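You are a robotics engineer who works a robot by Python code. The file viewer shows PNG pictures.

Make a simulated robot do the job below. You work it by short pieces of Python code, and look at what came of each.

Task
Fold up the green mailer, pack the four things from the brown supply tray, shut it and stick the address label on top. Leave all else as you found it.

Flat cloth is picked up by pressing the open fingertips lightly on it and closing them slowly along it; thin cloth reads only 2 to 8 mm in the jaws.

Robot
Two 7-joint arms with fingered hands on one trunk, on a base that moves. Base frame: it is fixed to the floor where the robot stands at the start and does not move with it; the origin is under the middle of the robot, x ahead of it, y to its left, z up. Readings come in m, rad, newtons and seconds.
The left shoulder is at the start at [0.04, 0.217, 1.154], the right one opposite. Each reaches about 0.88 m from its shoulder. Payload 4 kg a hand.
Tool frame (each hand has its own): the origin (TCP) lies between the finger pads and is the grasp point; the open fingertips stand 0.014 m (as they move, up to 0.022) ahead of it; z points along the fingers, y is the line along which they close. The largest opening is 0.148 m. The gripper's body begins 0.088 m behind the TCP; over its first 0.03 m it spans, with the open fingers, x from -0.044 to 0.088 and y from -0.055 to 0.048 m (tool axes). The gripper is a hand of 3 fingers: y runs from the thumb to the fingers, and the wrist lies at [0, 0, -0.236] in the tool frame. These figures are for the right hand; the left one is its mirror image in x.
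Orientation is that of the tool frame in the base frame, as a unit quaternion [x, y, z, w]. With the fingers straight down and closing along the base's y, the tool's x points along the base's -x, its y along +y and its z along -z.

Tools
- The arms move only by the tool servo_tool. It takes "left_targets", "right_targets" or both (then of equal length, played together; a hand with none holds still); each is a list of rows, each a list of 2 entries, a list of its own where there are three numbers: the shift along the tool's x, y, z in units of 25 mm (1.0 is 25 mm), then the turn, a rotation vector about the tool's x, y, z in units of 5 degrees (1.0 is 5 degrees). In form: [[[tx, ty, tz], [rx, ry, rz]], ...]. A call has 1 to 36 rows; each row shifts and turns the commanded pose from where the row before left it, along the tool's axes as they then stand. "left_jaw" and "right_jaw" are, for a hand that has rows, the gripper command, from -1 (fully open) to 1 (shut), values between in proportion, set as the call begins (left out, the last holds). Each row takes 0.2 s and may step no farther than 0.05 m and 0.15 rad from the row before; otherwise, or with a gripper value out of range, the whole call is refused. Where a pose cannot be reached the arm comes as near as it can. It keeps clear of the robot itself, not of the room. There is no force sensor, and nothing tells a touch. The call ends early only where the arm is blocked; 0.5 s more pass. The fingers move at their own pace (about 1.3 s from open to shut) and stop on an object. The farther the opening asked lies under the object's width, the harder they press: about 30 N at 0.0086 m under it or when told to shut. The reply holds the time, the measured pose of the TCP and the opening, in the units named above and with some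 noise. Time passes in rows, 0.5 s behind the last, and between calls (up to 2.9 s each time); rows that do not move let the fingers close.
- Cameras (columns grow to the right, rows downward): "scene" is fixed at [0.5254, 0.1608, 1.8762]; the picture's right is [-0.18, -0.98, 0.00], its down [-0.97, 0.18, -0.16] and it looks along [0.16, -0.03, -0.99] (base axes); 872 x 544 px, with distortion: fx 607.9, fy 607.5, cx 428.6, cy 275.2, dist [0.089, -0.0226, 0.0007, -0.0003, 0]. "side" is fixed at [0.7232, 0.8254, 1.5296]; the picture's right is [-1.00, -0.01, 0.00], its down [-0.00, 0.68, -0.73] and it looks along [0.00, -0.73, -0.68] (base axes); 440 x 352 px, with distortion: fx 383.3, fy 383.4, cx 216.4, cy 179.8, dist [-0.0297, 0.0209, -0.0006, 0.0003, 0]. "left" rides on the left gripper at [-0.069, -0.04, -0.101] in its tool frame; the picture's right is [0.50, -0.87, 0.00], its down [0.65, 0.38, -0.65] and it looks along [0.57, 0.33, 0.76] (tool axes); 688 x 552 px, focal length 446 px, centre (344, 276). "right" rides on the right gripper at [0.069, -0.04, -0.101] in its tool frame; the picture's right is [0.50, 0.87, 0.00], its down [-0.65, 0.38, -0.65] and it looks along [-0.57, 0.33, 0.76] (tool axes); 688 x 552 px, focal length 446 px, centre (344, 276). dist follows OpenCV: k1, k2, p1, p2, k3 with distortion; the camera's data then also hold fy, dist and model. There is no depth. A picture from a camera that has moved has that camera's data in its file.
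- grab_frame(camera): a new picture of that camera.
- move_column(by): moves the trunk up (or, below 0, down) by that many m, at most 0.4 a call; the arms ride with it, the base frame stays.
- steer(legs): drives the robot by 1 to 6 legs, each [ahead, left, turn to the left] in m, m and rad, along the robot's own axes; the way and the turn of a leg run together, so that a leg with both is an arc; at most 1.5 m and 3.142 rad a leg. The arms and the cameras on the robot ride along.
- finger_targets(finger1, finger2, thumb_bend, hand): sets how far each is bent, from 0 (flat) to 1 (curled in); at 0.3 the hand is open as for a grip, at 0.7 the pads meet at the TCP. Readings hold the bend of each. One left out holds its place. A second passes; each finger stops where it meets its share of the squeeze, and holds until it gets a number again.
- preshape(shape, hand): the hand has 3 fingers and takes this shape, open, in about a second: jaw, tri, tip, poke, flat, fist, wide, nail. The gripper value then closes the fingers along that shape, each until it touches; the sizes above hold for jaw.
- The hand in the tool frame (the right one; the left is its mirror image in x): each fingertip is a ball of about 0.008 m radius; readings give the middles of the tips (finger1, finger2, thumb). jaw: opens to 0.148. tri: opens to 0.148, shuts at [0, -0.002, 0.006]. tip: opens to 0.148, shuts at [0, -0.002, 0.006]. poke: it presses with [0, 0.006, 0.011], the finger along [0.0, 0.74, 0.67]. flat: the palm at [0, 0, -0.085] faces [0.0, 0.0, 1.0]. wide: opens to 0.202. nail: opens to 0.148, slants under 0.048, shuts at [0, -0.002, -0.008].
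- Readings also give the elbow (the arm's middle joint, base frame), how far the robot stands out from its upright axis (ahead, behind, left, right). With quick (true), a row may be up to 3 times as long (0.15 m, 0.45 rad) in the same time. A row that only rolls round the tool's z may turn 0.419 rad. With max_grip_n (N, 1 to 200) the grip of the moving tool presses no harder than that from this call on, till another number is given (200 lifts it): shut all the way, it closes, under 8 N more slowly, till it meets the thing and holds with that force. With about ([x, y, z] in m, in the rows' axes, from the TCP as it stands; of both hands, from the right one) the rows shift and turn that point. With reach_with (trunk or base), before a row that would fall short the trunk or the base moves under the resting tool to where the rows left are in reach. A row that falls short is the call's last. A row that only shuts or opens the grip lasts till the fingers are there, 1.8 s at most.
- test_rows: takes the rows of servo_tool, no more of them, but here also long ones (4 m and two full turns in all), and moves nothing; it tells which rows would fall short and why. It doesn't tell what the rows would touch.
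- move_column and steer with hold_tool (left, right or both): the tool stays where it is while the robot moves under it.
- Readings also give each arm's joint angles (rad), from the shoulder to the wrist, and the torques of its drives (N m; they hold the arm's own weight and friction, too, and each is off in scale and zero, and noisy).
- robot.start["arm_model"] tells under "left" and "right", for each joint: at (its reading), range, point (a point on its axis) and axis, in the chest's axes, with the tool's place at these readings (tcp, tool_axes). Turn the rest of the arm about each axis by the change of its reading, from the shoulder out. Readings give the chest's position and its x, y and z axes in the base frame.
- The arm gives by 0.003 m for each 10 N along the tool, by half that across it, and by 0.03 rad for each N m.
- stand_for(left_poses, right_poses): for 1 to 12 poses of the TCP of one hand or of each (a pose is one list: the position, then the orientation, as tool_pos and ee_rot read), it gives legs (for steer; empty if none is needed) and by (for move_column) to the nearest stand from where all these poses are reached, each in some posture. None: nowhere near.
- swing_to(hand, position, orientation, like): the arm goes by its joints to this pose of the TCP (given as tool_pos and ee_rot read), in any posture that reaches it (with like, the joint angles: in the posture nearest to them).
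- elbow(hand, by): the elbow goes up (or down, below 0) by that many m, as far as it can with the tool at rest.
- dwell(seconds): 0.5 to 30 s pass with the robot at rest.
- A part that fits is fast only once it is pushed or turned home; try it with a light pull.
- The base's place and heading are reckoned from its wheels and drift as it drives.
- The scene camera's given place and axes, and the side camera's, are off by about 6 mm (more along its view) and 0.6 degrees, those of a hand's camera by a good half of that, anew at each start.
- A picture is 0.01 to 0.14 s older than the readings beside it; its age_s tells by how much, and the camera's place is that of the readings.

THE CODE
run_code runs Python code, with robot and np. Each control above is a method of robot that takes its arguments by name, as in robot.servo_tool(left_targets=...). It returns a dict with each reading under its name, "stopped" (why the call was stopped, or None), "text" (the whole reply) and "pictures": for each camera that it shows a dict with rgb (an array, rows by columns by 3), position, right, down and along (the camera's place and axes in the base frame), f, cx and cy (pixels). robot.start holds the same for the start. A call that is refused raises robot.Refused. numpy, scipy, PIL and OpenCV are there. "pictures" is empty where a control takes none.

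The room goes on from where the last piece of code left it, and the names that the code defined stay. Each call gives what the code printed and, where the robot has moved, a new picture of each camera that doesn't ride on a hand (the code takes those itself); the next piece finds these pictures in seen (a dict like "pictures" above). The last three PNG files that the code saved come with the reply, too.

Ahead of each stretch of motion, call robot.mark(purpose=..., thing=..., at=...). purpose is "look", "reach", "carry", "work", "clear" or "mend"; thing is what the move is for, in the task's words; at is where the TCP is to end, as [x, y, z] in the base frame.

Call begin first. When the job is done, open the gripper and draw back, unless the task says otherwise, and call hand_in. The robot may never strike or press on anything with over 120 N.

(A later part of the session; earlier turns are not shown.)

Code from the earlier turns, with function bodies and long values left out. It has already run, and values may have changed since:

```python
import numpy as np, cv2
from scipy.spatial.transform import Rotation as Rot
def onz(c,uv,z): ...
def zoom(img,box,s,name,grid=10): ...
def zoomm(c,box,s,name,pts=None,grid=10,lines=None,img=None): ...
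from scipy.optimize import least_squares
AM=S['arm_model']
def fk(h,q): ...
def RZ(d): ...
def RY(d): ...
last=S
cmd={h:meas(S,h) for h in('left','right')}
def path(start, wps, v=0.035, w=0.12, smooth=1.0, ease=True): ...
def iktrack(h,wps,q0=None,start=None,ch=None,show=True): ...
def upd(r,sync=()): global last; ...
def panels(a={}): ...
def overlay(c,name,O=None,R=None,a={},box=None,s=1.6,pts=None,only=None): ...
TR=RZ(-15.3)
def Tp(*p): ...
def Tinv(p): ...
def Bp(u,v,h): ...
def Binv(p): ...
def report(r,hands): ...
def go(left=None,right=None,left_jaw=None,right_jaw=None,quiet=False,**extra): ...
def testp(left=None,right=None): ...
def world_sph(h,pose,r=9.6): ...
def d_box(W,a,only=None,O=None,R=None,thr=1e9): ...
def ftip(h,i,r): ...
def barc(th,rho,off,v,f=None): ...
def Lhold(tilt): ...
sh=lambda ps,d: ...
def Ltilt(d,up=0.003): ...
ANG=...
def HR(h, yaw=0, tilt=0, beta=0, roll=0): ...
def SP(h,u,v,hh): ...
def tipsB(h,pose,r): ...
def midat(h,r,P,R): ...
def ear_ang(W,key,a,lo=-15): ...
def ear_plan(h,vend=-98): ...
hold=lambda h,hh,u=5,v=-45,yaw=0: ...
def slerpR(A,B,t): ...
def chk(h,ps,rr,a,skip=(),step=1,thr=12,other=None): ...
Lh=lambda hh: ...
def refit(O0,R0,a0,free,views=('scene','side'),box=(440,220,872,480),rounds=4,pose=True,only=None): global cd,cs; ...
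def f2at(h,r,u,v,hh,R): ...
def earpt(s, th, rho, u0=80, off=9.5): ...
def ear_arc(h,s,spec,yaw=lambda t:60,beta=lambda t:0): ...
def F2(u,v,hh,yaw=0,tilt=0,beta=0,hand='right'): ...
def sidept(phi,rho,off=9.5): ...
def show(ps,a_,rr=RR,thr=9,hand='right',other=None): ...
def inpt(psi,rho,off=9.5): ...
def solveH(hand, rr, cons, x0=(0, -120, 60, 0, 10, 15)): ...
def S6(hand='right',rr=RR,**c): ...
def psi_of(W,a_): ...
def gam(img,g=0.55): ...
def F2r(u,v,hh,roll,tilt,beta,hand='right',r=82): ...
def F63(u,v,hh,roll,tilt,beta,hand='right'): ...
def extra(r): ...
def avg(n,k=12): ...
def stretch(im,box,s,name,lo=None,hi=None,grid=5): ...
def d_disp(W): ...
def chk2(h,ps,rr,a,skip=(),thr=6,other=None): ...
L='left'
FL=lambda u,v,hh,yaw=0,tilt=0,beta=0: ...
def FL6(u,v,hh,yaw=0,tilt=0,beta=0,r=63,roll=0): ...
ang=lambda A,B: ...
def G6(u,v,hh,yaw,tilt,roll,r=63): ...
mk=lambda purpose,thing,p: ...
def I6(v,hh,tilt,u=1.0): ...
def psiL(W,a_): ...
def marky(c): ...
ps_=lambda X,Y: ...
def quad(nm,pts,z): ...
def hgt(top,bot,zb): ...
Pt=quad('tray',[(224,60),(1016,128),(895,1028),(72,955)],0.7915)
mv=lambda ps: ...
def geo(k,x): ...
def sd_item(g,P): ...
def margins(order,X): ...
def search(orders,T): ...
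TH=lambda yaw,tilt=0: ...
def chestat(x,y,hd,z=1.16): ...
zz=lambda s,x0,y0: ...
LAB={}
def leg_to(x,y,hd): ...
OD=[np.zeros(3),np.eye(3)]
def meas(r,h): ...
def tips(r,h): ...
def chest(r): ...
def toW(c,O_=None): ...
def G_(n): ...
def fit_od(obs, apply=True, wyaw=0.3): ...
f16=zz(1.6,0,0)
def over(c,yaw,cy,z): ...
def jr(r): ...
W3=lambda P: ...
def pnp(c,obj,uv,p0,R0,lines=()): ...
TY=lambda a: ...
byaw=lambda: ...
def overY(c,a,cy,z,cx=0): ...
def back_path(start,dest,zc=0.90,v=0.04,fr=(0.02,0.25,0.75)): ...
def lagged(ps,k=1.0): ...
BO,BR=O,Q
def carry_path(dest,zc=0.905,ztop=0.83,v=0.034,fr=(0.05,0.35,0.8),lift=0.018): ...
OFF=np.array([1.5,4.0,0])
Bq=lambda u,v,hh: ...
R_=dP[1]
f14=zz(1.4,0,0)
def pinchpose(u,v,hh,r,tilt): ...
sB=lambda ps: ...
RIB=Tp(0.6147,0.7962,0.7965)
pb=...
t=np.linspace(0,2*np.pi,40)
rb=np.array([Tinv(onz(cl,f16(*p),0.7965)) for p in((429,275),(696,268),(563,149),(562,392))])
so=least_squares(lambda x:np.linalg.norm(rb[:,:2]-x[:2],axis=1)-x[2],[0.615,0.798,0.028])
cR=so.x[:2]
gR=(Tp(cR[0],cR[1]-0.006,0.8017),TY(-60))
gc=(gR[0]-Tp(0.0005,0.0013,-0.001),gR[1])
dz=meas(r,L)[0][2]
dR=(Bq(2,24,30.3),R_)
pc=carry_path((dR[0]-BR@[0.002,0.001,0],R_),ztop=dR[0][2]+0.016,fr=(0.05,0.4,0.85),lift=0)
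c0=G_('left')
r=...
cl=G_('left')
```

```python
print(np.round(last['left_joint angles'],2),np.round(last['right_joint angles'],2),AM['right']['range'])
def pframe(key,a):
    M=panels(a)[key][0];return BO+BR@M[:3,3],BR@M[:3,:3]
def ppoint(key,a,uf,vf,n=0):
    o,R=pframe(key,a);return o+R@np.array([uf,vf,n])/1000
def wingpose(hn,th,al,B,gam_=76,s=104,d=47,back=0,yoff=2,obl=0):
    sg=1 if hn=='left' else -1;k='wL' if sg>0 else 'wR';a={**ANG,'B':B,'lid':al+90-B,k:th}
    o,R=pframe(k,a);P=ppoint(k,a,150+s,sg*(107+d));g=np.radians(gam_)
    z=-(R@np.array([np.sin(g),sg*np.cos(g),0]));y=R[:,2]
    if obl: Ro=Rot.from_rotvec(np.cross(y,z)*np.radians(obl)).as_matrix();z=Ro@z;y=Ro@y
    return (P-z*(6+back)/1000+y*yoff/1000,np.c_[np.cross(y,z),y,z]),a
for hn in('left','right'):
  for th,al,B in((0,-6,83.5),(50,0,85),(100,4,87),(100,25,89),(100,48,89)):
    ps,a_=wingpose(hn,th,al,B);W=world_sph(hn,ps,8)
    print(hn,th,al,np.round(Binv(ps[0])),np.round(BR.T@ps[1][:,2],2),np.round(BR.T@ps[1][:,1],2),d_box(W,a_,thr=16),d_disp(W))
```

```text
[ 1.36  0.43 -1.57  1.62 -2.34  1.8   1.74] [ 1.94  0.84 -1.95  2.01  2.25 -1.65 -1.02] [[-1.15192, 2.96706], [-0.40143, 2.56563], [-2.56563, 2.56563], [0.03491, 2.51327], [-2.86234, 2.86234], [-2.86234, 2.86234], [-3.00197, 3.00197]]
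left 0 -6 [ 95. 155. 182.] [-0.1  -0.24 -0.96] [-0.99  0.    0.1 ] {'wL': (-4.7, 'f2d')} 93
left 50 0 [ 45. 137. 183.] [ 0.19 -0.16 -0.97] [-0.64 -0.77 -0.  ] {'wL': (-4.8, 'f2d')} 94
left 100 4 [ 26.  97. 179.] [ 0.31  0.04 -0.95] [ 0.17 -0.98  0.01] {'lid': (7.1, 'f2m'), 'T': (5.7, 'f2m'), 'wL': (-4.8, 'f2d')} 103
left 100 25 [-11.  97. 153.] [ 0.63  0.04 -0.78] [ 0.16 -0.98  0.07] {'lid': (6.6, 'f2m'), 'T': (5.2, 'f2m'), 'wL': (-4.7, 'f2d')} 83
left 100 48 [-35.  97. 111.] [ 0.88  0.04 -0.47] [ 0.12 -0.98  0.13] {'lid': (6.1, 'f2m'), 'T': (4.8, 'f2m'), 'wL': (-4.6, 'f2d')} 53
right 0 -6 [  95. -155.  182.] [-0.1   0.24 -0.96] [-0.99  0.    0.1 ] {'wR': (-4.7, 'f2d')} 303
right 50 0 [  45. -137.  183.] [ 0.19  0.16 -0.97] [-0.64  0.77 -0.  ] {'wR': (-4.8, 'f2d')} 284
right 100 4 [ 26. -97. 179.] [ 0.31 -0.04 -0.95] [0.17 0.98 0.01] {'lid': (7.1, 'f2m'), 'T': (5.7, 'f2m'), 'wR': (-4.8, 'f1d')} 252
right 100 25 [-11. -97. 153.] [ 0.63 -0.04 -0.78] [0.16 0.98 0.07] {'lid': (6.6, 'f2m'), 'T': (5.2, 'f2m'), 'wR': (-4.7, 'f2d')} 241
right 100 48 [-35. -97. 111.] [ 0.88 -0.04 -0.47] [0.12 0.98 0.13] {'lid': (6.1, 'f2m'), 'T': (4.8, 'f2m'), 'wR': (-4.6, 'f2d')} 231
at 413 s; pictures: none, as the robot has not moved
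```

```python
def stand(D,dv=0,dh=0):
    c=Tinv(Bp(-D,dv,0));return c[0],c[1],byaw()+dh
S2=stand(555);print(S2);chS=chestat(*S2)
WG=[(0,-6,83.5),(25,-3,84),(50,0,85),(75,2,86),(100,4,87),(100,15,88),(100,26,89),(100,37,89),(100,48,89)]
kw=dict(gam_=72,s=106,d=49)
def tuckpose(al,tau,pitch,v=-20,rho=52,B=89,top='f',back=0):
    a={**ANG,'B':B,'lid':al+90-B,'wL':88,'wR':88,'T':tau};P=ppoint('T',a,301+rho,v);t=np.radians(pitch)
    z=BR@np.array([np.cos(t),0,-np.sin(t)]);y=BR@np.array([np.sin(t),0,np.cos(t)])*(1 if top=='f' else -1)
    return (P-z*(6+back)/1000+y*0.002,np.c_[np.cross(y,z),y,z]),a
for hn in('left','right'):
    ch0=chest(last);Dm=chS[1]@ch0[1].T
    p0=(Tp(0.585,0.29,0.97),cmd[L][1]) if hn=='left' else cmd['right']
    q=np.array(last[hn+'_joint angles'])
    if hn=='left': q=iktrack(L,[p0],show=False)
    st=(chS[0]+Dm@(p0[0]-ch0[0]),Dm@p0[1]);print(hn,'after steer',np.round(Binv(st[0])))
    wps=[wingpose(hn,*WG[0],back=50,**kw)[0]]+[wingpose(hn,*w,**kw)[0] for w in WG]
    if hn=='right': wps+=[wingpose(hn,*WG[-1],back=70,**kw)[0],tuckpose(45,0,42)[0],tuckpose(45,40,18)[0],tuckpose(45,80,-8)[0],tuckpose(66,108,30)[0]]
    iktrack(hn,wps,q0=q,start=st,ch=chS)
ps,a_=wingpose(L,*WG[-1],**kw);print(d_box(world_sph(L,ps,8),a_,thr=20),d_box(world_sph(L,ps,20),a_,thr=20))
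```

```text
(np.float64(0.06252748953955212), np.float64(0.050014890570147), 9.134813581601698)
left after steer [-124.  195.  202.]
left [ 1.69  0.13 -1.73  0.19 -1.83  2.16 -0.63] err 0.002 elbow [0.49 0.22 1.2 ] wrist [0.77 0.2  1.23]
left [ 1.61  0.03 -1.73  0.03 -1.83  2.13 -0.7 ] err 0.006 elbow [0.49 0.19 1.17] wrist [0.77 0.18 1.19]
left [ 1.6  -0.08 -1.78  0.03 -1.81  2.11 -0.37] err 0.105 elbow [0.49 0.15 1.17] wrist [0.76 0.12 1.18]
left [ 1.58 -0.22 -1.88  0.03 -1.8   2.09  0.03] err 0.197 elbow [0.47 0.1  1.16] wrist [0.74 0.03 1.17]
left [ 1.54 -0.37 -2.    0.03 -1.83  2.06  0.55] err 0.250 elbow [0.44 0.05 1.14] wrist [ 0.7  -0.06  1.14]
left [ 1.57 -0.4  -1.83  0.03 -2.07  1.91  1.2 ] err 0.249 elbow [0.44 0.04 1.15] wrist [ 0.69 -0.08  1.16]
left [ 1.58 -0.4  -1.63  0.03 -2.16  1.68  1.28] err 0.239 elbow [0.44 0.04 1.16] wrist [ 0.69 -0.08  1.17]
left [ 1.54 -0.4  -1.59  0.03 -2.1   1.45  1.32] err 0.290 elbow [0.44 0.04 1.15] wrist [ 0.69 -0.08  1.15]
left [ 1.49 -0.4  -1.55  0.03 -1.89  1.18  1.2 ] err 0.363 elbow [0.43 0.04 1.14] wrist [ 0.69 -0.08  1.12]
left [ 1.36 -0.4  -1.22  0.03 -0.99  1.93 -0.88] err 0.751 elbow [0.43 0.04 1.11] wrist [ 0.68 -0.08  1.05]
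right after steer [-117. -240.  181.]
right [ 1.68  0.13 -1.6   0.19  2.7  -2.18 -2.25] err 0.002 elbow [ 0.44 -0.24  1.2 ] wrist [ 0.72 -0.29  1.23]
right [ 1.61  0.03 -1.63  0.03  2.68 -2.13 -2.37] err 0.006 elbow [ 0.45 -0.21  1.17] wrist [ 0.72 -0.27  1.19]
right [ 1.61 -0.08 -1.67  0.03  2.66 -2.09 -2.08] err 0.105 elbow [ 0.45 -0.17  1.17] wrist [ 0.73 -0.2   1.19]
right [ 1.6  -0.23 -1.75  0.03  2.61 -2.05 -1.71] err 0.198 elbow [ 0.44 -0.11  1.17] wrist [ 0.72 -0.1   1.18]
right [ 1.57 -0.39 -1.85  0.03  2.53 -2.01 -1.24] err 0.253 elbow [ 0.43 -0.06  1.15] wrist [0.7  0.   1.16]
right [ 1.59 -0.4  -1.73  0.03  2.2  -1.88 -0.72] err 0.239 elbow [ 0.43 -0.05  1.16] wrist [0.7  0.01 1.17]
right [ 1.58 -0.4  -1.62  0.03  1.98 -1.67 -0.85] err 0.238 elbow [ 0.43 -0.05  1.16] wrist [0.7  0.01 1.17]
right [ 1.54 -0.4  -1.59  0.03  1.87 -1.45 -0.99] err 0.290 elbow [ 0.43 -0.05  1.15] wrist [0.7  0.01 1.15]
right [ 1.48 -0.4  -1.55  0.03  1.9  -1.18 -1.29] err 0.363 elbow [ 0.42 -0.05  1.14] wrist [0.7  0.01 1.11]
right [ 1.69 -0.4  -0.47  0.03  2.81 -1.81 -3.  ] err 0.834 elbow [ 0.43 -0.07  1.23] wrist [0.7  0.   1.24]
right [ 2.97 -0.4  -0.95  0.03  1.8  -2.29 -0.71] err 1.128 elbow [ 0.14 -0.03  1.49] wrist [0.21 0.06 1.74]
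right [ 1.73 -0.4  -1.57  0.03  1.93 -1.67  0.62] err 0.404 elbow [ 0.42 -0.05  1.21] wrist [0.69 0.01 1.26]
right [ 1.64 -0.4  -1.43  0.03  2.11 -1.05 -0.3 ] err 0.442 elbow [ 0.42 -0.05  1.19] wrist [0.7  0.01 1.2 ]
right [ 0.28 -0.11  2.21  0.03  1.57 -1.85 -3.  ] err 0.888 elbow [ 0.17 -0.18  0.8 ] wrist [ 0.26 -0.14  0.54]
right [ 0.23 -0.35  2.43  0.03  1.59 -1.46 -3.  ] err 0.434 elbow [ 0.15 -0.09  0.82] wrist [0.24 0.01 0.57]
{'F': (14.4, 'f1m'), 'lid': (12.4, 'f2m'), 'T': (10.3, 'f2m'), 'wL': (-4.6, 'f1d')} {'F': (9.8, 'f1m'), 'lid': (7.3, 'f2m'), 'T': (5.0, 'f2m'), 'wL': (1.4, 'f2d')}
at 413 s; pictures: none, as the robot has not moved
```

```python
S2=stand(550);chS=chestat(*S2)
for o in(-12,12): print(o,np.round(BR.T@wingpose(L,0,-6,83.5,obl=o,**kw)[0][1][:,2],2),np.round(BR.T@wingpose('right',0,-6,83.5,obl=o,**kw)[0][1][:,2],2))
WG=[(0,-6,83.5,-12),(25,-1,84,-7),(50,2,85,-3),(75,3,86,0),(100,4,87,0),(100,15,88,0),(100,26,89,0),(100,37,89,0),(100,48,89,0)]
WPs=lambda hn,w,back=0:wingpose(hn,*w[:3],obl=w[3],back=back,**kw)
for hn in('left','right'):
    ch0=chest(last);Dm=chS[1]@ch0[1].T
    p0=(Tp(0.585,0.29,0.97),cmd[L][1]) if hn=='left' else cmd['right']
    q=np.array(last[hn+'_joint angles'])
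    if hn=='left': q=iktrack(L,[p0],show=False)
    st=(chS[0]+Dm@(p0[0]-ch0[0]),Dm@p0[1])
    wps=[WPs(hn,WG[0],50)[0]]+[WPs(hn,w)[0] for w in WG]
    if hn=='right': wps+=[WPs(hn,WG[-1],70)[0],tuckpose(45,0,42)[0],tuckpose(45,40,18)[0],tuckpose(45,80,-8)[0],tuckpose(66,108,30)[0]]
    iktrack(hn,wps,q0=q,start=st,ch=chS)
```

```text
-12 [-0.3 -0.3 -0.9] [-0.3  0.3 -0.9]
12 [ 0.11 -0.3  -0.95] [ 0.11  0.3  -0.95]
left [ 1.71  0.1  -2.04  0.16 -1.58  2.3  -0.75] err 0.048 elbow [0.5  0.21 1.2 ] wrist [0.78 0.2  1.23]
left [ 1.65  0.07 -2.23  0.16 -1.35  2.22 -0.71] err 0.040 elbow [0.5  0.21 1.17] wrist [0.78 0.18 1.18]
left [ 1.87  0.43 -2.15  1.11 -1.18  1.36  0.47] err 0.010 elbow [0.48 0.34 1.25] wrist [0.71 0.19 1.19]
left [ 2.03  0.49 -2.29  1.57 -1.38  0.91  1.46] err 0.000 elbow [0.46 0.36 1.29] wrist [0.63 0.17 1.19]
left [ 2.13  0.34 -2.4   1.73 -1.63  0.84  2.33] err 0.000 elbow [0.45 0.31 1.33] wrist [0.59 0.11 1.18]
left [ 2.15  0.2  -2.41  1.71 -1.7   0.94  2.87] err 0.000 elbow [0.46 0.26 1.34] wrist [0.57 0.06 1.18]
left [ 1.85  0.42 -1.99  1.97 -2.48  1.49  3.  ] err 0.000 elbow [0.48 0.33 1.25] wrist [0.51 0.07 1.15]
left [ 1.69  0.45 -1.92  2.14 -2.86  1.78  3.  ] err 0.032 elbow [0.49 0.34 1.19] wrist [0.46 0.07 1.11]
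left [ 1.7   0.41 -2.07  2.27 -2.86  1.88  3.  ] err 0.152 elbow [0.49 0.33 1.19] wrist [0.42 0.08 1.08]
left [ 1.75  0.31 -2.25  2.37 -2.86  2.02  3.  ] err 0.264 elbow [0.5  0.29 1.21] wrist [0.38 0.09 1.05]
right [ 1.65  0.08 -1.55  0.09  2.85 -2.48 -2.1 ] err 0.049 elbow [ 0.45 -0.23  1.19] wrist [ 0.73 -0.28  1.22]
right [ 1.59  0.06 -1.64  0.09  2.86 -2.36 -2.18] err 0.041 elbow [ 0.45 -0.22  1.17] wrist [ 0.73 -0.27  1.17]
right [ 1.6  -0.05 -1.77  0.03  2.86 -2.19 -2.03] err 0.090 elbow [ 0.46 -0.18  1.17] wrist [ 0.73 -0.22  1.18]
right [ 1.56 -0.21 -1.9   0.03  2.86 -2.14 -1.7 ] err 0.210 elbow [ 0.45 -0.12  1.15] wrist [ 0.73 -0.11  1.16]
right [ 1.51 -0.37 -2.14  0.03  2.85 -2.12 -1.18] err 0.266 elbow [ 0.43 -0.07  1.13] wrist [ 0.71 -0.01  1.12]
right [ 1.48 -0.4  -2.28  0.03  2.8  -2.08 -0.61] err 0.267 elbow [ 0.43 -0.06  1.11] wrist [0.7  0.01 1.1 ]
right [ 1.48 -0.4  -1.92  0.03  2.31 -1.8  -0.81] err 0.263 elbow [ 0.43 -0.06  1.12] wrist [0.7  0.01 1.1 ]
right [ 1.52 -0.4  -1.63  0.03  1.92 -1.47 -0.99] err 0.294 elbow [ 0.43 -0.05  1.14] wrist [0.7  0.01 1.13]
right [ 1.48 -0.4  -1.55  0.03  1.91 -1.2  -1.3 ] err 0.367 elbow [ 0.43 -0.05  1.13] wrist [0.7  0.01 1.11]
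right [ 1.68 -0.4  -0.5   0.03  2.81 -1.8  -3.  ] err 0.829 elbow [ 0.43 -0.07  1.22] wrist [0.7  0.   1.24]
right [ 2.97 -0.4  -0.95  0.03  1.8  -2.3  -0.71] err 1.122 elbow [ 0.15 -0.03  1.49] wrist [0.21 0.06 1.74]
right [ 1.74 -0.4  -1.57  0.03  1.94 -1.68  0.62] err 0.407 elbow [ 0.43 -0.05  1.22] wrist [0.69 0.01 1.26]
right [ 1.64 -0.4  -1.44  0.03  2.1  -1.07 -0.27] err 0.443 elbow [ 0.43 -0.05  1.19] wrist [0.7  0.01 1.2 ]
right [ 0.25 -0.09  2.21  0.03  1.57 -1.87 -3.  ] err 0.875 elbow [ 0.17 -0.19  0.8 ] wrist [ 0.25 -0.16  0.54]
right [ 0.16 -0.29  2.4   0.03  1.58 -1.5  -3.  ] err 0.462 elbow [ 0.14 -0.11  0.81] wrist [ 0.21 -0.02  0.55]
at 413 s; pictures: none, as the robot has not moved
```

```python
WG=[(0,-6,83.5,14),(25,-1,84,8),(50,2,85,3),(75,3,86,0),(100,4,87,0),(100,15,88,0),(100,26,89,0),(100,37,89,0),(100,48,89,0)]
def ik3(h,p,R,q0,q3,ch):
    cp,cR=ch;p=cR.T@(p-cp);R=cR.T@R;q=np.array(q0,float);q[2]=q3;idx=[0,1,3,4,5,6]
    for _ in range(50):
        t,Q,P,A=fk(h,q);e=np.r_[p-t,0.3*Rot.from_matrix(R@Q.T).as_rotvec()]
        if np.linalg.norm(e)<3e-4: break
        J=np.vstack([np.cross(A,t-P).T,0.3*A.T])[:,idx]
        dq=J.T@np.linalg.solve(J@J.T+1e-5*np.eye(6),e);dq*=min(1,0.4/max(1e-9,abs(dq).max()));q[idx]+=dq;q[3]=max(q[3],0.15)
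    q[4:]=(q[4:]+np.pi)%(2*np.pi)-np.pi
    return q,np.linalg.norm(e)
def fmap(h,poses,ch,q3s=(-2.0,-1.6,-1.2,-0.8,-0.4,0.0)):
    sg=1 if h=='left' else -1;lim=np.array(AM[h]['range'])
    print(h,'q3:',q3s,' (q2,q4 | q5,q6,q7)')
    for ps in poses:
        row=[]
        for q3 in q3s:
            q,e=ik3(h,ps[0],ps[1],[1.0,0.6,q3,1.5,-2*sg,1.5*sg,0.5*sg],q3,ch)
            if q[5]*sg<0: q[4:]=[q[4]+np.pi,-q[5],q[6]+np.pi];q[4:]=(q[4:]+np.pi)%(2*np.pi)-np.pi
            ok=e<2e-3 and (q[:4]>lim[:4,0]).all() and (q[:4]<lim[:4,1]).all()
            row.append('%4.1f %3.1f|%4.1f %4.1f %4.1f'%(q[1],q[3],q[4],q[5],q[6]) if ok else ' '*10+'--'+' '*11)
        print('  '.join(row))
fmap(L,[WPs(L,WG[0],50)[0]]+[WPs(L,w)[0] for w in WG],chS)
fmap('right',[WPs('right',WG[0],50)[0]]+[WPs('right',w)[0] for w in WG]+[WPs('right',WG[-1],70)[0],tuckpose(45,0,42)[0],tuckpose(45,40,18)[0],tuckpose(45,80,-8)[0],tuckpose(66,108,30)[0]],chS)
```

```text
left q3: (-2.0, -1.6, -1.2, -0.8, -0.4, 0.0)  (q2,q4 | q5,q6,q7)
 0.5 1.2|-1.4  1.4  0.2   0.5 1.2|-1.8  1.6  0.2   0.5 1.2|-2.2  1.9  0.1   0.4 1.2|-2.7  2.3 -0.2   0.3 1.2| 2.9  2.7 -0.6            --           
 0.5 1.1|-1.4  1.3  0.2   0.5 1.1|-1.8  1.5  0.2   0.5 1.1|-2.2  1.8  0.1   0.4 1.1|-2.7  2.1 -0.1   0.2 1.1| 3.0  2.5 -0.5   0.0 1.1| 2.0  3.1 -1.3
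 0.5 1.5|-1.6  1.2  1.0   0.6 1.5|-2.0  1.5  0.9   0.6 1.5|-2.4  1.8  0.7   0.4 1.5|-2.8  2.2  0.4   0.2 1.5| 2.7  2.7 -0.2            --           
 0.6 1.6|-1.8  1.2  1.6   0.6 1.6|-2.1  1.5  1.5   0.6 1.6|-2.5  1.9  1.3   0.4 1.6|-3.0  2.3  0.9   0.2 1.6| 2.3  3.1 -0.1            --           
 0.5 1.7|-2.0  1.3  2.2   0.6 1.7|-2.3  1.6  2.0   0.5 1.7|-2.7  2.0  1.8   0.4 1.7| 3.1  2.5  1.3            --                       --           
 0.4 1.7|-2.1  1.4  2.7   0.4 1.7|-2.5  1.8  2.5   0.4 1.7|-2.9  2.3  2.1   0.2 1.7| 2.5  2.9  1.3            --                       --           
 0.4 2.0|-2.5  1.5  3.0   0.5 2.0|-2.8  1.9  2.6   0.4 2.0| 3.1  2.3  2.2   0.3 2.0| 2.3  2.9  1.4            --                       --           
 0.4 2.1|-2.9  1.7  3.1   0.5 2.1| 3.1  2.1  2.7   0.4 2.2| 2.7  2.4  2.2   0.3 2.2| 2.2  2.7  1.5  -0.1 2.2| 1.8  2.7  0.9            --           
 0.4 2.2| 2.9  2.0  3.1   0.5 2.2| 2.6  2.3  2.6   0.4 2.2| 2.3  2.4  2.1   0.2 2.2| 2.1  2.3  1.7  -0.1 2.2| 2.0  2.1  1.2            --           
 0.4 2.2| 2.3  2.3  2.9   0.5 2.2| 2.2  2.3  2.5   0.4 2.2| 2.1  2.1  2.2   0.2 2.2| 2.1  1.9  1.9  -0.1 2.2| 2.2  1.5  1.5            --           
right q3: (-2.0, -1.6, -1.2, -0.8, -0.4, 0.0)  (q2,q4 | q5,q6,q7)
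 0.5 1.2| 2.5 -1.4 -2.2   0.5 1.2| 2.3 -1.6 -2.0   0.5 1.2| 2.2 -1.9 -1.8   0.4 1.2| 2.1 -2.3 -1.7   0.3 1.2| 2.1 -2.7 -1.5            --           
 0.5 1.1| 2.5 -1.3 -2.2   0.5 1.1| 2.2 -1.5 -2.0   0.5 1.1| 2.1 -1.8 -1.9   0.4 1.1| 1.9 -2.1 -1.8   0.2 1.1| 1.8 -2.5 -1.6   0.0 1.1|-1.1 -3.1  1.9
 0.5 1.5| 2.2 -1.2 -1.5   0.6 1.5| 2.0 -1.5 -1.4   0.6 1.5| 1.9 -1.8 -1.3   0.4 1.5| 1.9 -2.2 -1.1   0.2 1.5| 1.9 -2.7 -0.9            --           
 0.6 1.6| 2.0 -1.2 -0.9   0.6 1.6| 1.9 -1.5 -0.7   0.6 1.6| 1.9 -1.9 -0.7   0.4 1.6| 1.9 -2.3 -0.5   0.2 1.6|-0.8 -3.1  3.1            --           
 0.5 1.7| 1.8 -1.3 -0.2   0.6 1.7| 1.8 -1.6 -0.1   0.5 1.7| 1.8 -2.0 -0.1   0.4 1.7| 1.9 -2.5  0.1            --                       --           
 0.4 1.7| 1.8 -1.4  0.4   0.4 1.7| 1.8 -1.8  0.5   0.4 1.7| 1.8 -2.3  0.6   0.2 1.7| 2.1 -2.9  0.9            --                       --           
 0.4 2.0| 1.5 -1.5  0.7   0.5 2.0| 1.6 -1.9  0.7   0.4 2.0| 1.6 -2.3  0.7   0.3 2.0| 1.8 -2.9  0.9            --                       --           
 0.4 2.1| 1.3 -1.7  1.1   0.5 2.1| 1.3 -2.1  0.9   0.4 2.2| 1.4 -2.4  0.8   0.3 2.1| 1.3 -2.7  0.6  -0.1 2.1| 0.9 -2.7 -0.0            --           
 0.4 2.2| 1.1 -2.0  1.3   0.5 2.2| 1.1 -2.3  1.1   0.4 2.2| 1.0 -2.4  0.7   0.2 2.2| 0.7 -2.3  0.3  -0.1 2.2| 0.3 -2.1 -0.5            --           
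 0.4 2.2| 0.9 -2.3  1.4   0.5 2.2| 0.7 -2.3  1.0   0.4 2.2| 0.4 -2.1  0.5   0.2 2.2| 0.2 -1.9 -0.0  -0.1 2.2|-0.0 -1.5 -0.7            --           
          --              0.4 2.5| 1.3 -3.1  1.6   0.4 2.5| 0.6 -2.6  0.7   0.1 2.5| 0.1 -2.1 -0.1  -0.3 2.5|-0.1 -1.6 -1.0            --           
 0.2 2.3| 1.5 -1.8  2.8   0.3 2.3| 1.7 -2.4  2.8            --                       --                       --                       --           
          --                       --              0.2 2.4| 0.5 -2.5  1.9  -0.1 2.4|-0.1 -1.9  1.0            --                       --           
 0.2 2.1| 0.4 -2.8  2.9   0.3 2.1|-0.3 -2.1  2.1   0.2 2.1|-0.7 -1.6  1.7   0.0 2.1|-1.0 -1.0  1.3  -0.4 2.1|-1.0 -0.3  0.7            --           
 0.2 2.2| 1.1 -2.4  3.0   0.3 2.2| 0.8 -2.4  2.5   0.2 2.2| 0.5 -2.3  1.9  -0.0 2.2| 0.1 -1.9  1.2            --                       --
at 413 s; pictures: none, as the robot has not moved
```

```python
def fmap(h,poses,ch,br,q3s=(-2.0,-1.6,-1.2,-0.8,-0.4)):
    lim=np.array(AM[h]['range']);print(h,'branch',br,'q3:',q3s)
    for ps in poses:
        row=[]
        for q3 in q3s:
            got=None
            for q5,q7 in((-2,0.5),(2,-0.5),(0,0),(1,2.5),(-1,-2.5),(3,0),(1,-2.5),(-1,2.5)):
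                q,e=ik3(h,ps[0],ps[1],[1.2,0.5,q3,1.7,q5,1.5*br,q7],q3,ch)
                if e<2e-3 and q[5]*br>0 and (q[:4]>lim[:4,0]).all() and (q[:4]<lim[:4,1]).all(): got=q;break
            row.append('%4.1f %3.1f|%4.1f %4.1f %4.1f'%tuple(got[[1,3,4,5,6]]) if got is not None else ' '*10+'--'+' '*11)
        print('  '.join(row))
def labpose(pitch,yaw=0,top='f',c=None):
    t=np.radians(pitch);Ry=TR@RZ(yaw);z=Ry@np.array([np.cos(t),0,-np.sin(t)]);y=Ry@np.array([np.sin(t),0,np.cos(t)])*(1 if top=='f' else -1)
    c=Tp(0.521,0.352,0.852) if c is None else c
    return (c-z*0.006+y*0.002,np.c_[np.cross(y,z),y,z])
lidpress=lambda al:(lambda P,R:(P+[0,0,0.015]-R[:,1]*0.0225,R))(ppoint('lid',{**ANG,'B':89,'lid':al+1},197,0),HR(L,90,0,0))
seqL=[(Bp(-60,190,190),HR(L,60))]+[WPs(L,WG[0],50)[0]]+[WPs(L,w)[0] for w in WG[::2]]+[lidpress(48),lidpress(90),labpose(10),labpose(10,top='t'),labpose(20,9,c=Bp(-45,0,90)),labpose(20,9,'t',c=Bp(-45,0,90))]
fmap(L,seqL,chS,-1);fmap(L,seqL,chS,1)
```

```text
left branch -1 q3: (-2.0, -1.6, -1.2, -0.8, -0.4)
 0.6 1.8| 2.3 -1.6 -1.1   0.7 1.8| 2.3 -1.9 -0.9   0.6 1.8| 2.4 -2.4 -0.6            --                       --           
 0.5 1.2| 2.5 -1.4 -2.2   0.5 1.2| 2.3 -1.6 -2.0   0.5 1.2| 2.2 -1.9 -1.8   0.4 1.2| 2.1 -2.3 -1.7   0.3 1.2| 2.1 -2.7 -1.5
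 0.5 1.1| 2.5 -1.3 -2.2   0.5 1.1| 2.2 -1.5 -2.0   0.5 1.1| 2.1 -1.8 -1.9   0.4 1.1| 1.9 -2.1 -1.8   0.2 1.1| 1.8 -2.5 -1.6
 0.6 1.6| 2.0 -1.2 -0.9   0.6 1.6| 1.9 -1.5 -0.7   0.6 1.6| 1.9 -1.9 -0.7   0.4 1.6| 1.9 -2.3 -0.5   0.2 1.6| 2.2 -3.1 -0.1
 0.4 1.7| 1.8 -1.4  0.4   0.4 1.7| 1.8 -1.8  0.5   0.4 1.7| 1.8 -2.3  0.6   0.2 1.7| 2.1 -2.9  0.9            --           
 0.4 2.2| 1.3 -1.7  1.1   0.5 2.2| 1.3 -2.1  0.9   0.4 2.2| 1.4 -2.4  0.8   0.3 2.2| 1.3 -2.7  0.6  -0.1 2.2| 0.9 -2.7 -0.0
 0.4 2.2| 0.9 -2.3  1.4   0.5 2.2| 0.7 -2.3  1.0   0.4 2.2| 0.4 -2.1  0.5   0.2 2.2| 0.2 -1.9 -0.0  -0.1 2.2|-0.0 -1.5 -0.7
-0.1 0.8| 2.4 -1.6 -1.9  -0.0 0.8| 2.2 -1.8 -1.8  -0.1 0.8| 1.9 -2.1 -1.7  -0.1 0.8| 1.6 -2.3 -1.6  -0.2 0.8| 1.3 -2.5 -1.6
-0.0 0.9| 2.4 -1.5 -1.9   0.0 0.9| 2.1 -1.8 -1.7  -0.0 0.9| 1.8 -2.1 -1.6  -0.1 0.9| 1.6 -2.3 -1.6  -0.2 0.9| 1.3 -2.5 -1.6
 1.0 2.2|-0.3 -1.5  2.4   1.0 2.2|-0.4 -1.3  2.2   1.0 2.2|-0.4 -1.2  2.0   0.9 2.2|-0.4 -1.0  1.6   0.6 2.2|-0.2 -0.8  1.1
 1.0 2.2|-0.3 -1.5 -0.7   1.0 2.2|-0.4 -1.3 -0.9   1.0 2.2|-0.4 -1.2 -1.2   0.9 2.2|-0.4 -1.0 -1.5   0.6 2.2|-0.2 -0.7 -2.0
 0.2 2.1| 0.9 -2.5  2.9   0.2 2.1| 0.5 -2.3  2.4   0.2 2.1| 0.1 -2.0  1.8  -0.0 2.1|-0.2 -1.6  1.1            --           
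 0.2 2.1| 0.9 -2.5 -0.2   0.2 2.1| 0.5 -2.3 -0.8   0.2 2.1| 0.1 -2.0 -1.4  -0.0 2.1|-0.3 -1.5 -2.0            --           
left branch 1 q3: (-2.0, -1.6, -1.2, -0.8, -0.4)
 0.6 1.8|-1.8  1.6  1.1   0.7 1.8|-2.1  1.9  1.0   0.6 1.8|-2.5  2.4  0.7            --                       --           
 0.5 1.2|-1.4  1.4  0.2   0.5 1.2|-1.8  1.6  0.2   0.5 1.2|-2.2  1.9  0.1   0.4 1.2|-2.7  2.3 -0.2   0.3 1.2| 2.9  2.7 -0.6
 0.5 1.1|-1.4  1.3  0.2   0.5 1.1|-1.8  1.5  0.2   0.5 1.1|-2.2  1.8  0.1   0.4 1.1|-2.7  2.1 -0.1   0.2 1.1| 3.0  2.5 -0.5
 0.6 1.6|-1.8  1.2  1.6   0.6 1.6|-2.1  1.5  1.5   0.6 1.6|-2.5  1.9  1.3   0.4 1.6|-3.0  2.3  0.9   0.2 1.6| 2.3  3.1 -0.0
 0.4 1.7|-2.1  1.4  2.7   0.4 1.7|-2.5  1.8  2.5   0.4 1.7|-2.9  2.3  2.1   0.2 1.7| 2.5  2.9  1.3            --           
 0.4 2.1|-2.9  1.7  3.1   0.5 2.2| 3.1  2.1  2.7   0.4 2.2| 2.7  2.4  2.2   0.3 2.2| 2.2  2.7  1.5  -0.1 2.2| 1.8  2.7  0.9
 0.4 2.2| 2.3  2.3  2.9   0.5 2.2| 2.2  2.3  2.5   0.4 2.2| 2.1  2.1  2.2   0.2 2.2| 2.1  1.9  1.9  -0.1 2.2| 2.2  1.5  1.5
-0.1 0.8|-1.7  1.6  0.3  -0.0 0.8|-2.2  1.9  0.2  -0.1 0.8|-2.7  2.1  0.0  -0.1 0.8| 3.0  2.3 -0.2  -0.2 0.8| 2.4  2.5 -0.5
-0.0 0.9|-1.7  1.5  0.4   0.0 0.9|-2.2  1.8  0.3  -0.0 0.9|-2.7  2.1  0.1  -0.1 0.9| 3.0  2.3 -0.2  -0.2 0.9| 2.4  2.5 -0.5
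 1.0 2.2| 1.9  1.5 -1.6   1.0 2.2| 2.0  1.3 -1.7   1.0 2.2| 2.1  1.2 -1.8   0.9 2.2| 2.2  1.0 -2.0   0.6 2.2| 2.6  0.8 -2.4
 1.0 2.2| 1.9  1.5  1.5   1.0 2.2| 2.0  1.3  1.4   1.0 2.2| 2.1  1.2  1.3   0.9 2.2| 2.2  1.0  1.1   0.6 2.2| 2.6  0.7  0.7
 0.2 2.1| 2.1  2.5 -2.1   0.2 2.1| 2.0  2.3 -2.5   0.2 2.1| 1.9  2.0 -2.7  -0.0 2.1| 2.0  1.6 -2.9            --           
 0.2 2.1| 2.1  2.5  1.0   0.2 2.1| 2.0  2.3  0.7   0.2 2.1| 1.9  2.0  0.5  -0.0 2.1| 2.0  1.5  0.2            --
at 413 s; pictures: none, as the robot has not moved
```

```python
S2=stand(572);chS=chestat(*S2);print(S2)
fmap('right',[WPs('right',WG[0],50)[0],WPs('right',WG[0])[0],WPs('right',WG[-1])[0],WPs('right',WG[-1],45)[0],tuckpose(45,0,30,v=0,back=40)[0],tuckpose(45,0,30,v=0)[0],tuckpose(45,40,12,v=0)[0],tuckpose(45,85,-10,v=0)[0],tuckpose(66,108,25,v=0)[0]],chS,-1)
def lidpress(al,s=47,lean=12,r=45,B=89,v=0,yaw=90):
    a={**ANG,'B':B,'lid':al+90-B};P=ppoint('lid',a,150+s,v,-10.5);R=BR@RY(-lean)@BR.T@HR(L,yaw,0,0)
    return midat(L,r,P,R)
print(np.round(BR.T@lidpress(45)[1][:,2],2))
fmap(L,[WPs(L,WG[0],50)[0],WPs(L,WG[0])[0],WPs(L,WG[-1],45)[0],lidpress(45),lidpress(90),labpose(10),labpose(10,top='t')],chS,-1)
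ch0=chest(last);Dm=chS[1]@ch0[1].T
TRV=(ch0[0]+Dm.T@(Bp(-125,255,245)-chS[0]),Dm.T@HR(L,60));print('travel pose',np.round(Tinv(TRV[0]),3),np.round(Binv(TRV[0])))
q1=iktrack(L,[TRV])
SW=(Bp(-70,235,285),HR(L,80,10,8));q2,e=ik3(L,*SW,[1.6,0.6,-1.6,1.7,2.3,-1.8,-1.2],-1.6,chS);print(np.round(q2,2),e)
for s in np.linspace(0,1,9):
    t_,Q_,P_,A_=fk(L,q1*(1-s)+q2*s);ps=(chS[0]+chS[1]@t_,chS[1]@Q_);W=world_sph(L,ps,45);print(np.round(Binv(ps[0])),min(v[0] for v in d_box(W,ANG).values()),d_disp(W))
```

```text
(np.float64(0.04574309160087987), np.float64(0.04731600453396628), 9.134813581601698)
right branch -1 q3: (-2.0, -1.6, -1.2, -0.8, -0.4)
 0.4 1.0| 2.6 -1.4 -2.2   0.5 1.0| 2.3 -1.7 -2.1   0.4 1.0| 2.2 -1.9 -1.9   0.4 1.0| 2.0 -2.2 -1.8   0.2 1.0| 1.9 -2.6 -1.7
 0.4 1.0| 2.5 -1.3 -2.3   0.4 1.0| 2.3 -1.6 -2.1   0.4 1.0| 2.1 -1.8 -2.0   0.3 1.0| 1.9 -2.1 -1.9   0.2 1.0| 1.7 -2.4 -1.8
 0.4 2.2| 0.8 -2.2  1.3   0.5 2.2| 0.6 -2.2  0.9   0.4 2.2| 0.4 -2.1  0.5   0.3 2.2| 0.2 -1.9 -0.0  -0.1 2.2|-0.0 -1.5 -0.7
 0.4 2.3| 1.1 -2.5  1.6   0.5 2.3| 0.8 -2.5  1.1   0.4 2.3| 0.5 -2.3  0.6   0.2 2.3| 0.2 -2.0 -0.0  -0.2 2.3|-0.0 -1.6 -0.8
 0.1 2.3| 1.6 -2.2  3.1            --                       --                       --                       --           
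 0.1 2.2| 1.4 -2.1  3.0   0.2 2.2| 1.5 -2.6  2.9            --             -0.1 2.2| 0.7 -2.7  1.7            --           
          --              0.2 2.2| 0.8 -2.7  2.6   0.1 2.2| 0.1 -2.2  1.7  -0.1 2.2|-0.3 -1.6  1.0            --           
 0.2 1.9| 0.3 -2.6  2.9   0.3 1.9|-0.4 -2.0  2.2   0.2 1.9|-0.8 -1.5  1.7  -0.0 1.9|-1.1 -1.0  1.4  -0.4 1.9|-1.4 -0.3  1.0
 0.2 2.1| 1.0 -2.4  2.9   0.2 2.1| 0.6 -2.3  2.4   0.2 2.1| 0.3 -2.1  1.8  -0.0 2.1|-0.1 -1.7  1.2            --           
[ 0.21 -0.   -0.98]
left branch -1 q3: (-2.0, -1.6, -1.2, -0.8, -0.4)
 0.4 1.0| 2.6 -1.4 -2.2   0.5 1.0| 2.3 -1.7 -2.1   0.5 1.0| 2.2 -1.9 -1.9   0.4 1.0| 2.0 -2.2 -1.8   0.2 1.0| 1.9 -2.6 -1.7
 0.4 1.0| 2.5 -1.3 -2.3   0.4 1.0| 2.3 -1.6 -2.1   0.4 1.0| 2.1 -1.8 -2.0   0.3 1.0| 1.9 -2.1 -1.9   0.2 1.0| 1.7 -2.4 -1.8
 0.4 2.3| 1.1 -2.5  1.6   0.5 2.3| 0.8 -2.5  1.1   0.4 2.3| 0.5 -2.3  0.6   0.2 2.3| 0.2 -2.0 -0.0  -0.2 2.3|-0.0 -1.6 -0.8
-0.0 0.9| 2.2 -1.4 -1.8   0.0 0.9| 1.9 -1.7 -1.7   0.0 0.9| 1.7 -2.0 -1.7  -0.1 0.9| 1.4 -2.2 -1.7  -0.2 0.9| 1.1 -2.4 -1.8
 0.0 1.1| 2.1 -1.3 -1.7   0.1 1.1| 1.8 -1.7 -1.6   0.1 1.1| 1.6 -2.0 -1.6  -0.1 1.1| 1.4 -2.3 -1.6  -0.2 1.1| 1.1 -2.4 -1.7
 1.0 2.2|-0.3 -1.5  2.4   1.0 2.2|-0.4 -1.3  2.2   1.0 2.2|-0.4 -1.1  1.9   0.9 2.2|-0.4 -0.9  1.6   0.6 2.2|-0.1 -0.7  1.1
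 0.9 2.1|-0.3 -1.5 -0.7   1.0 2.1|-0.4 -1.3 -0.9   1.0 2.1|-0.4 -1.1 -1.2   0.8 2.1|-0.4 -0.9 -1.5   0.6 2.1|-0.1 -0.7 -2.1
travel pose [0.625 0.338 1.013] [ 46. 195. 232.]
left [ 1.84  0.88 -1.62  1.91 -2.04  2.04  0.88] err 0.000 elbow [0.71 0.44 1.22] wrist [0.69 0.16 1.25]
[ 1.85  0.73 -1.6   1.46  2.74 -2.16 -1.42] 5.922479246369463e-06
[-125.  255.  245.] 184.2 156
[-131.  139.  282.] 172.6 193
[-107.   49.  382.] 176.5 278
[-28.  33. 490.] 170.2 339
[ 78.  89. 529.] 179.5 357
[145. 166. 470.] 139.4 325
[125. 216. 365.] 111.0 244
[ 33. 230. 293.] 95.6 186
[-70. 235. 285.] 151.2 187
at 413 s; pictures: none, as the robot has not moved
```

```python
TRV=(ch0[0]+Dm.T@(Bp(-160,265,245)-chS[0]),Dm.T@HR(L,50));print(np.round(Tinv(TRV[0]),3),np.round(Binv(TRV[0])))
po=path(cmd[L],[(cmd[L][0]+[0,0,0.02],R_,0.01),(Bq(-1,28,104),R_,0.025),(Bq(-8,90,150),slerpR(R_,TRV[1],0.3),0.04),(*TRV,0.04)],smooth=1.5)
chk2(L,po,44,ANG,thr=12);print(len(po),testp(left=po))
lg=leg_to(*S2);print(lg)
th0=Rot.from_matrix(ch0[1]).as_rotvec()[2];pos=ch0[0].copy();N=20
for i in range(N+1):
    Rr_=RZ(np.degrees(lg[2])*i/N)
    if i%4==0:
        out=[]
        for hn,ps in((L,TRV),('right',cmd['right'])):
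            P=(pos+Rr_@(ps[0]-ch0[0]),Rr_@ps[1]);W=world_sph(hn,P,45);out+=[np.round(Binv(P[0])).tolist(),min(v[0] for v in d_box(W,ANG).values())]
        print(np.round(Tinv(pos),3),out)
    pos=pos+RZ(np.degrees(th0+lg[2]*(i+.5)/N))@np.array([lg[0],lg[1],0])/N
```

```text
[0.597 0.362 1.013] [ 22. 223. 232.]
dispenser 66
12 every row is in reach
[-0.03152191683321186, -0.25543717937433597, 0.5734750776856761]
[0.113 0.287 1.149] [[22.0, 223.0, 232.0], 61.6, [-232.0, -214.0, 168.0], 156.2]
[0.089 0.241 1.149] [[-12.0, 238.0, 232.0], 94.6, [-214.0, -225.0, 168.0], 149.6]
[0.071 0.193 1.149] [[-47.0, 249.0, 232.0], 130.0, [-195.0, -234.0, 168.0], 142.8]
[0.058 0.144 1.149] [[-83.0, 256.0, 232.0], 165.9, [-175.0, -241.0, 168.0], 136.1]
[0.05  0.093 1.149] [[-120.0, 258.0, 232.0], 173.2, [-154.0, -246.0, 168.0], 129.6]
[0.049 0.041 1.149] [[-157.0, 257.0, 232.0], 182.1, [-133.0, -248.0, 168.0], 123.4]
at 413 s; pictures: scene, side
```

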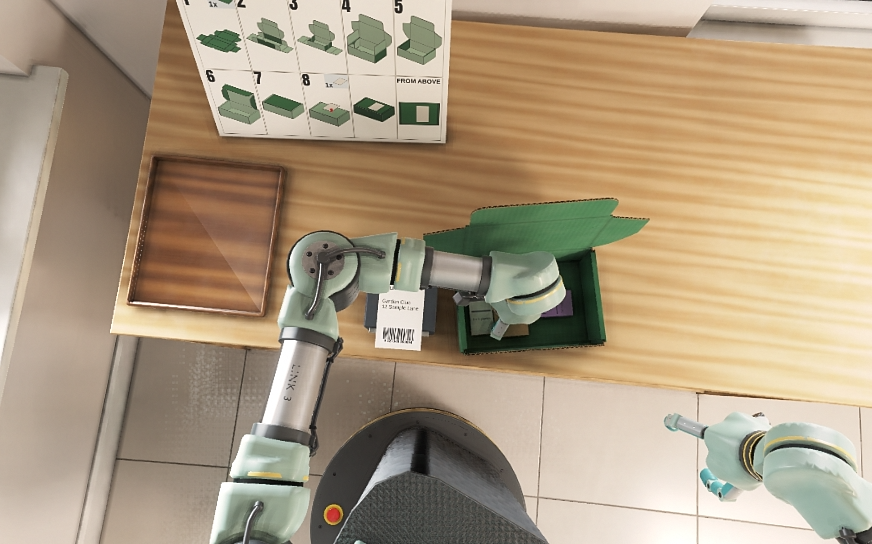

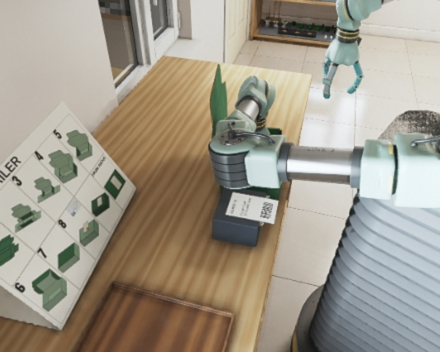

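```python
mk('clear','ribbon',TRV[0])
r=go(left=po);print(r['left_bend'])
cs=G_('scene');zoom(gam(cs['rgb'],.7),(420,190,660,370),4,'c.png',grid=20)
mk('reach','green mailer (wings of the lid)',Bp(-157,257,232))
r=upd(robot.steer(legs=[lg]),sync=('left','right'));print(extra(r),r['robot x, y, heading']);report(r,['left','right'])
O,Q,a=refit(BO,BR,ANG,('F','B','lid','wL','wR','T'),box=(400,180,680,380),rounds=4)
cl=G_('left');cr=G_('right')
overlay(cl,'a.png',O,Q,a,s=1.6,pts=list(LAB.values()));overlay(cr,'b.png',O,Q,a,s=1.6,pts=list(LAB.values()))
```

```text
TEXT ["left joints allow a turn about the tool's z of: [4.189, -2.443]"]
left T [0.5984 0.3667 1.0139] lag mm(T) [1.6 5.  0.7] deg [-0.  -0.   0.1] w 0.0722 q [ 1.83  0.97 -1.56  2.06 -2.05  2.1   1.09]
[0.51, 0.5, 0.5]
[] [0.0606, 0.0366, -0.098]
left T [0.4126 0.3789 1.015 ] lag mm(T) [0. 0. 0.] deg [0. 0. 0.] w 0.0722 q [ 1.83  0.97 -1.56  2.06 -2.05  2.1   1.09]
right T [ 0.522  -0.1169  0.9504] lag mm(T) [0. 0. 0.] deg [0. 0. 0.] w 0.0735 q [ 1.94  0.84 -1.95  2.01  2.25 -1.65 -1.02]
fit: inliers 0.72 pose [0.6104 0.1386 0.781 ] 9.19 {'F': 88.2, 'B': 83.2, 'lid': 1.1, 'wL': 0.7, 'wR': 0.8, 'T': 1.3}
at 418 s; pictures: scene, side, c.png, a.png, b.png
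```

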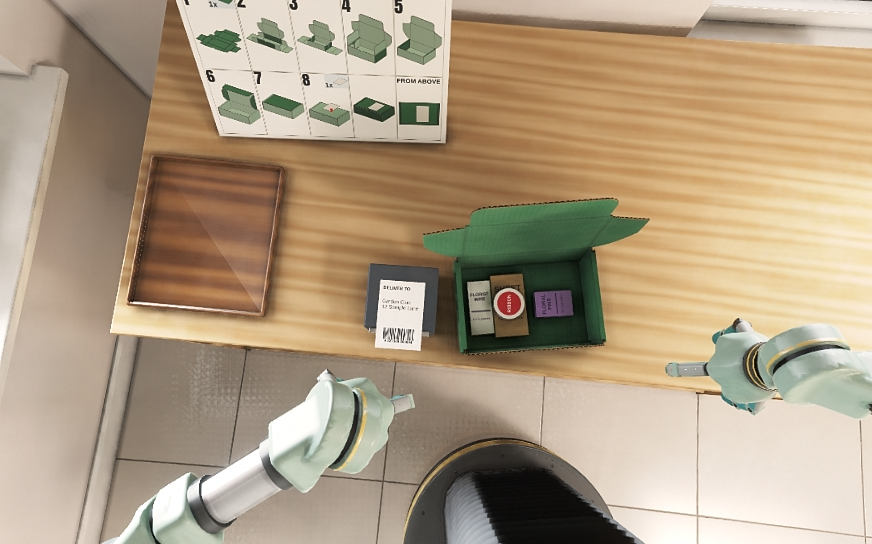

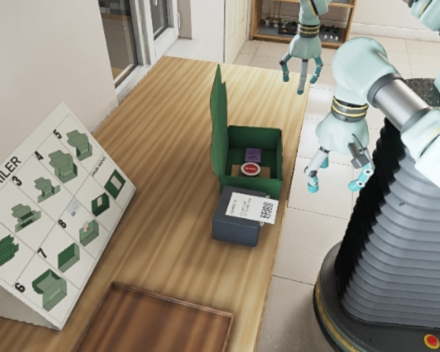

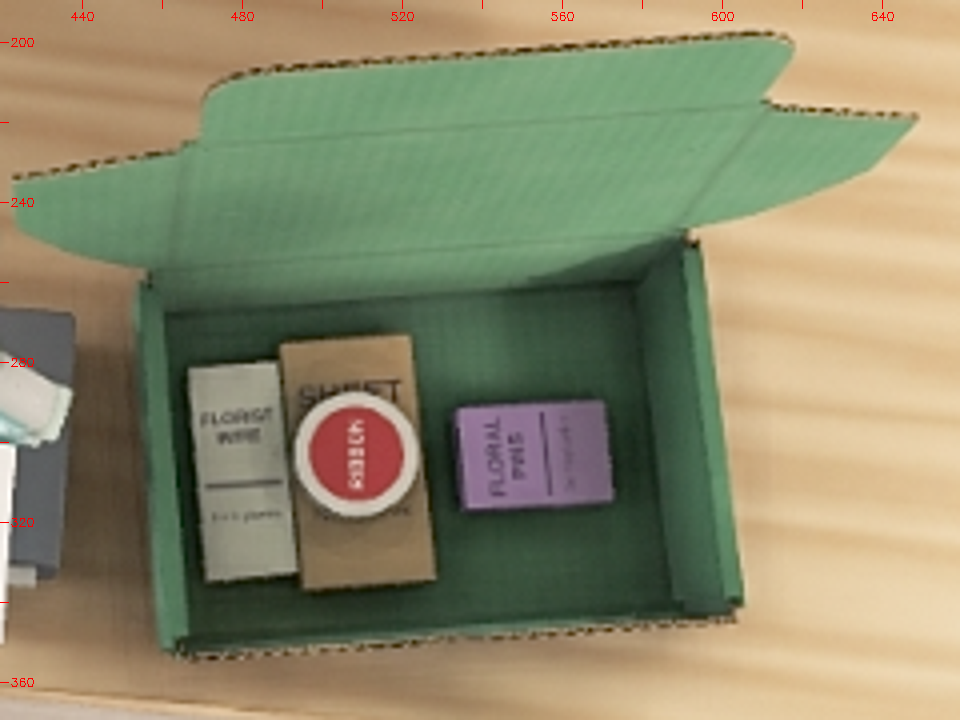

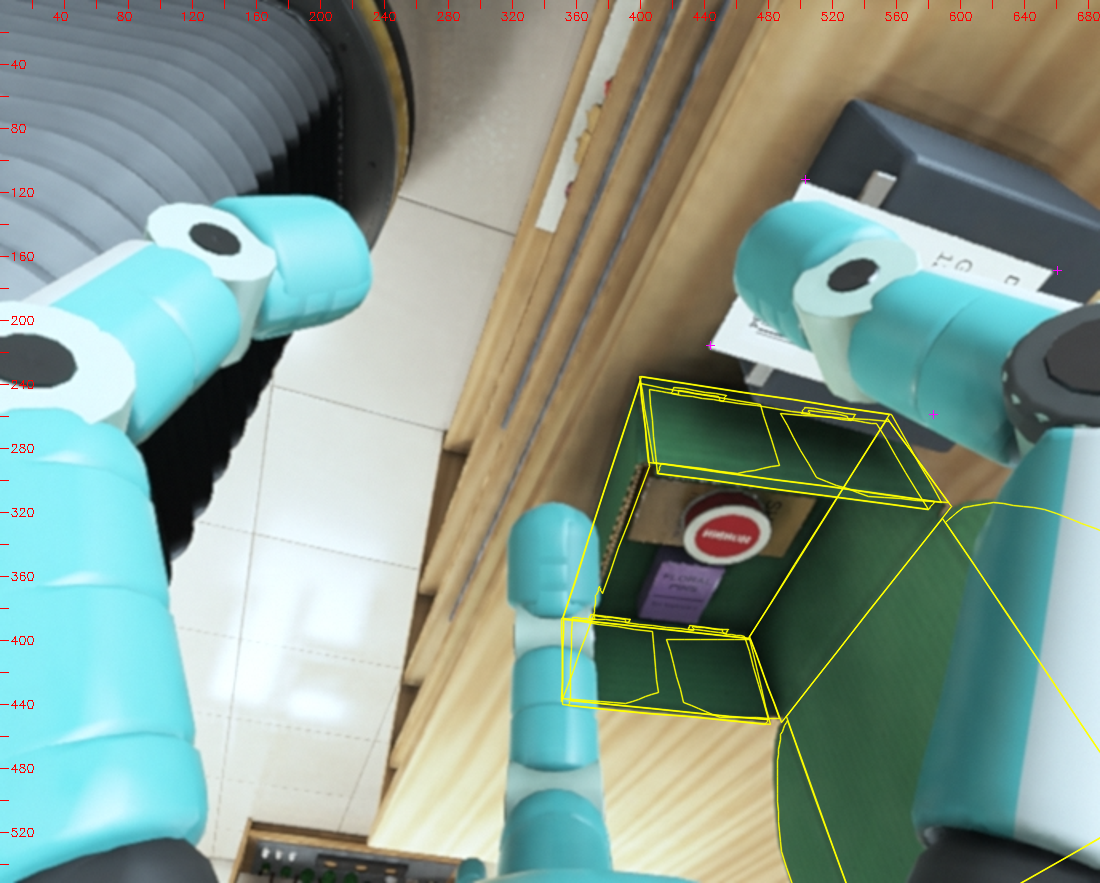

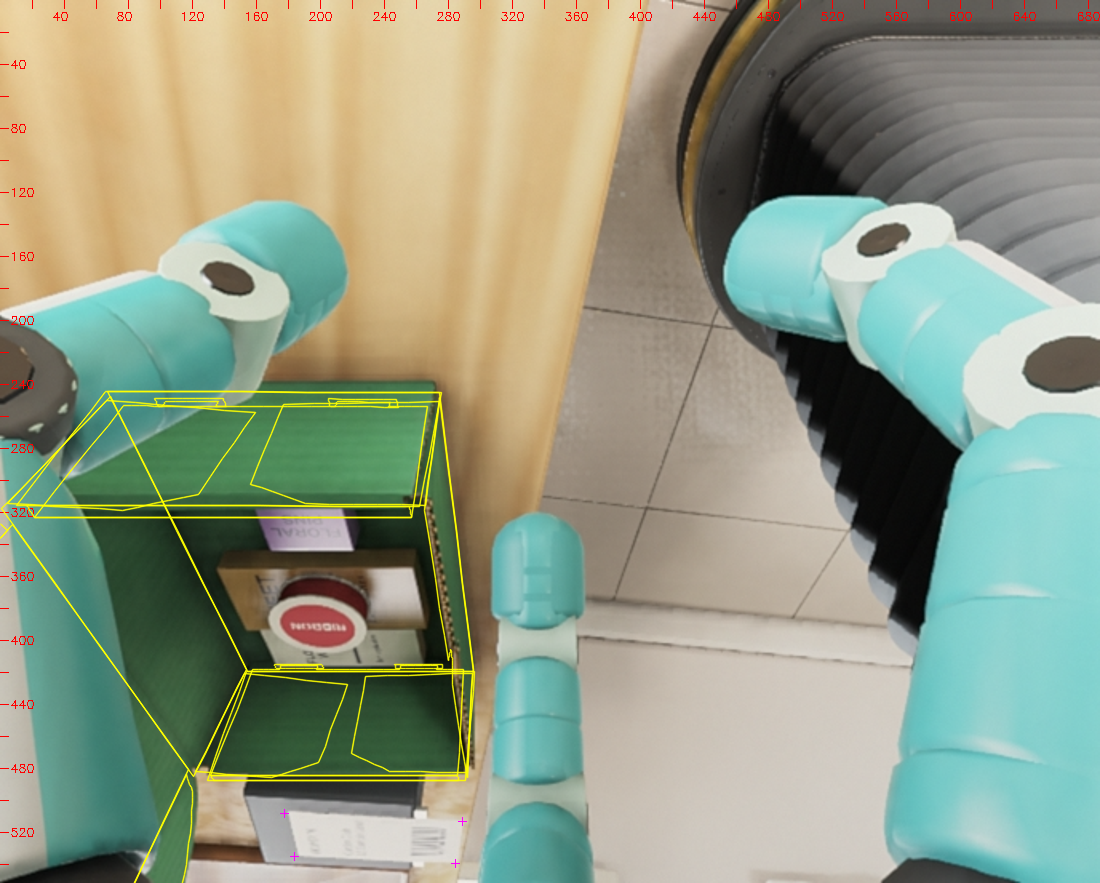

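```python
BO,BR=O,Q;ANG.update(a);OFF=np.zeros(3)
fit_od([(cl,f16(803,180),LAB['NL']),(cl,f16(709,348),LAB['NR']),(cl,f16(1053,268),LAB['FL']),(cr,f16(290,810),LAB['FR']),(cr,f16(463,817),LAB['NR']),(cr,f16(456,860),LAB['NL']),(cr,f16(436,381),Bp(-78,-120.3,-2.6))])
print(np.round(Binv(chest(last)[0])),np.degrees(Rot.from_matrix(BR.T@chest(last)[1]).as_rotvec()))
def swing(hn,ps,like):
    p=OD[1].T@(ps[0]-OD[0]);R=OD[1].T@ps[1]
    return upd(robot.swing_to(hand=hn,position=[float(x) for x in p],orientation=[float(x) for x in Rot.from_matrix(R).as_quat()],like=[float(x) for x in like]),sync=(hn,))
SW=(Bp(-110,245,290),HR(L,80,6,4));q2,e=ik3(L,*SW,[1.6,0.6,-1.6,1.7,2.3,-1.8,-1.2],-1.65,chest(last));print(np.round(q2,2),e)
q1=np.array(last['left_joint angles']);chn=chest(last)
for s in np.linspace(0,1,9):
    t_,Q_,P_,A_=fk(L,q1*(1-s)+q2*s);ps=(chn[0]+chn[1]@t_,chn[1]@Q_);W=world_sph(L,ps,45);print(np.round(Binv(ps[0])),min(v[0] for v in d_box(W,ANG).values()),d_disp(W))
```

```text
shift at hand (T mm) [1.2 2.5] yaw -0.61 res [-1.4  1.1 -0.5  0.1  0.7  1.4 -2.8  2.3  0.6  2.6  1.1  2.   0.1  2.2 -0.2]
[-569.    5.  368.] [ 0.0353  0.2313 -0.4264]
[ 1.96  0.81 -1.65  1.71  2.72 -2.13 -1.29] 7.222621668320263e-06
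[-160.  270.  238.] 194.1 161
[-177.  158.  273.] 188.3 185
[-170.   64.  371.] 219.2 266
[-103.   34.  483.] 206.1 327
[  3.  71. 531.] 194.7 352
[ 82. 137. 482.] 149.4 326
[ 77. 191. 380.] 105.5 257
[ -7. 222. 303.] 121.4 194
[-110.  245.  290.] 189.9 195
at 418 s; pictures: none, as the robot has not moved
```

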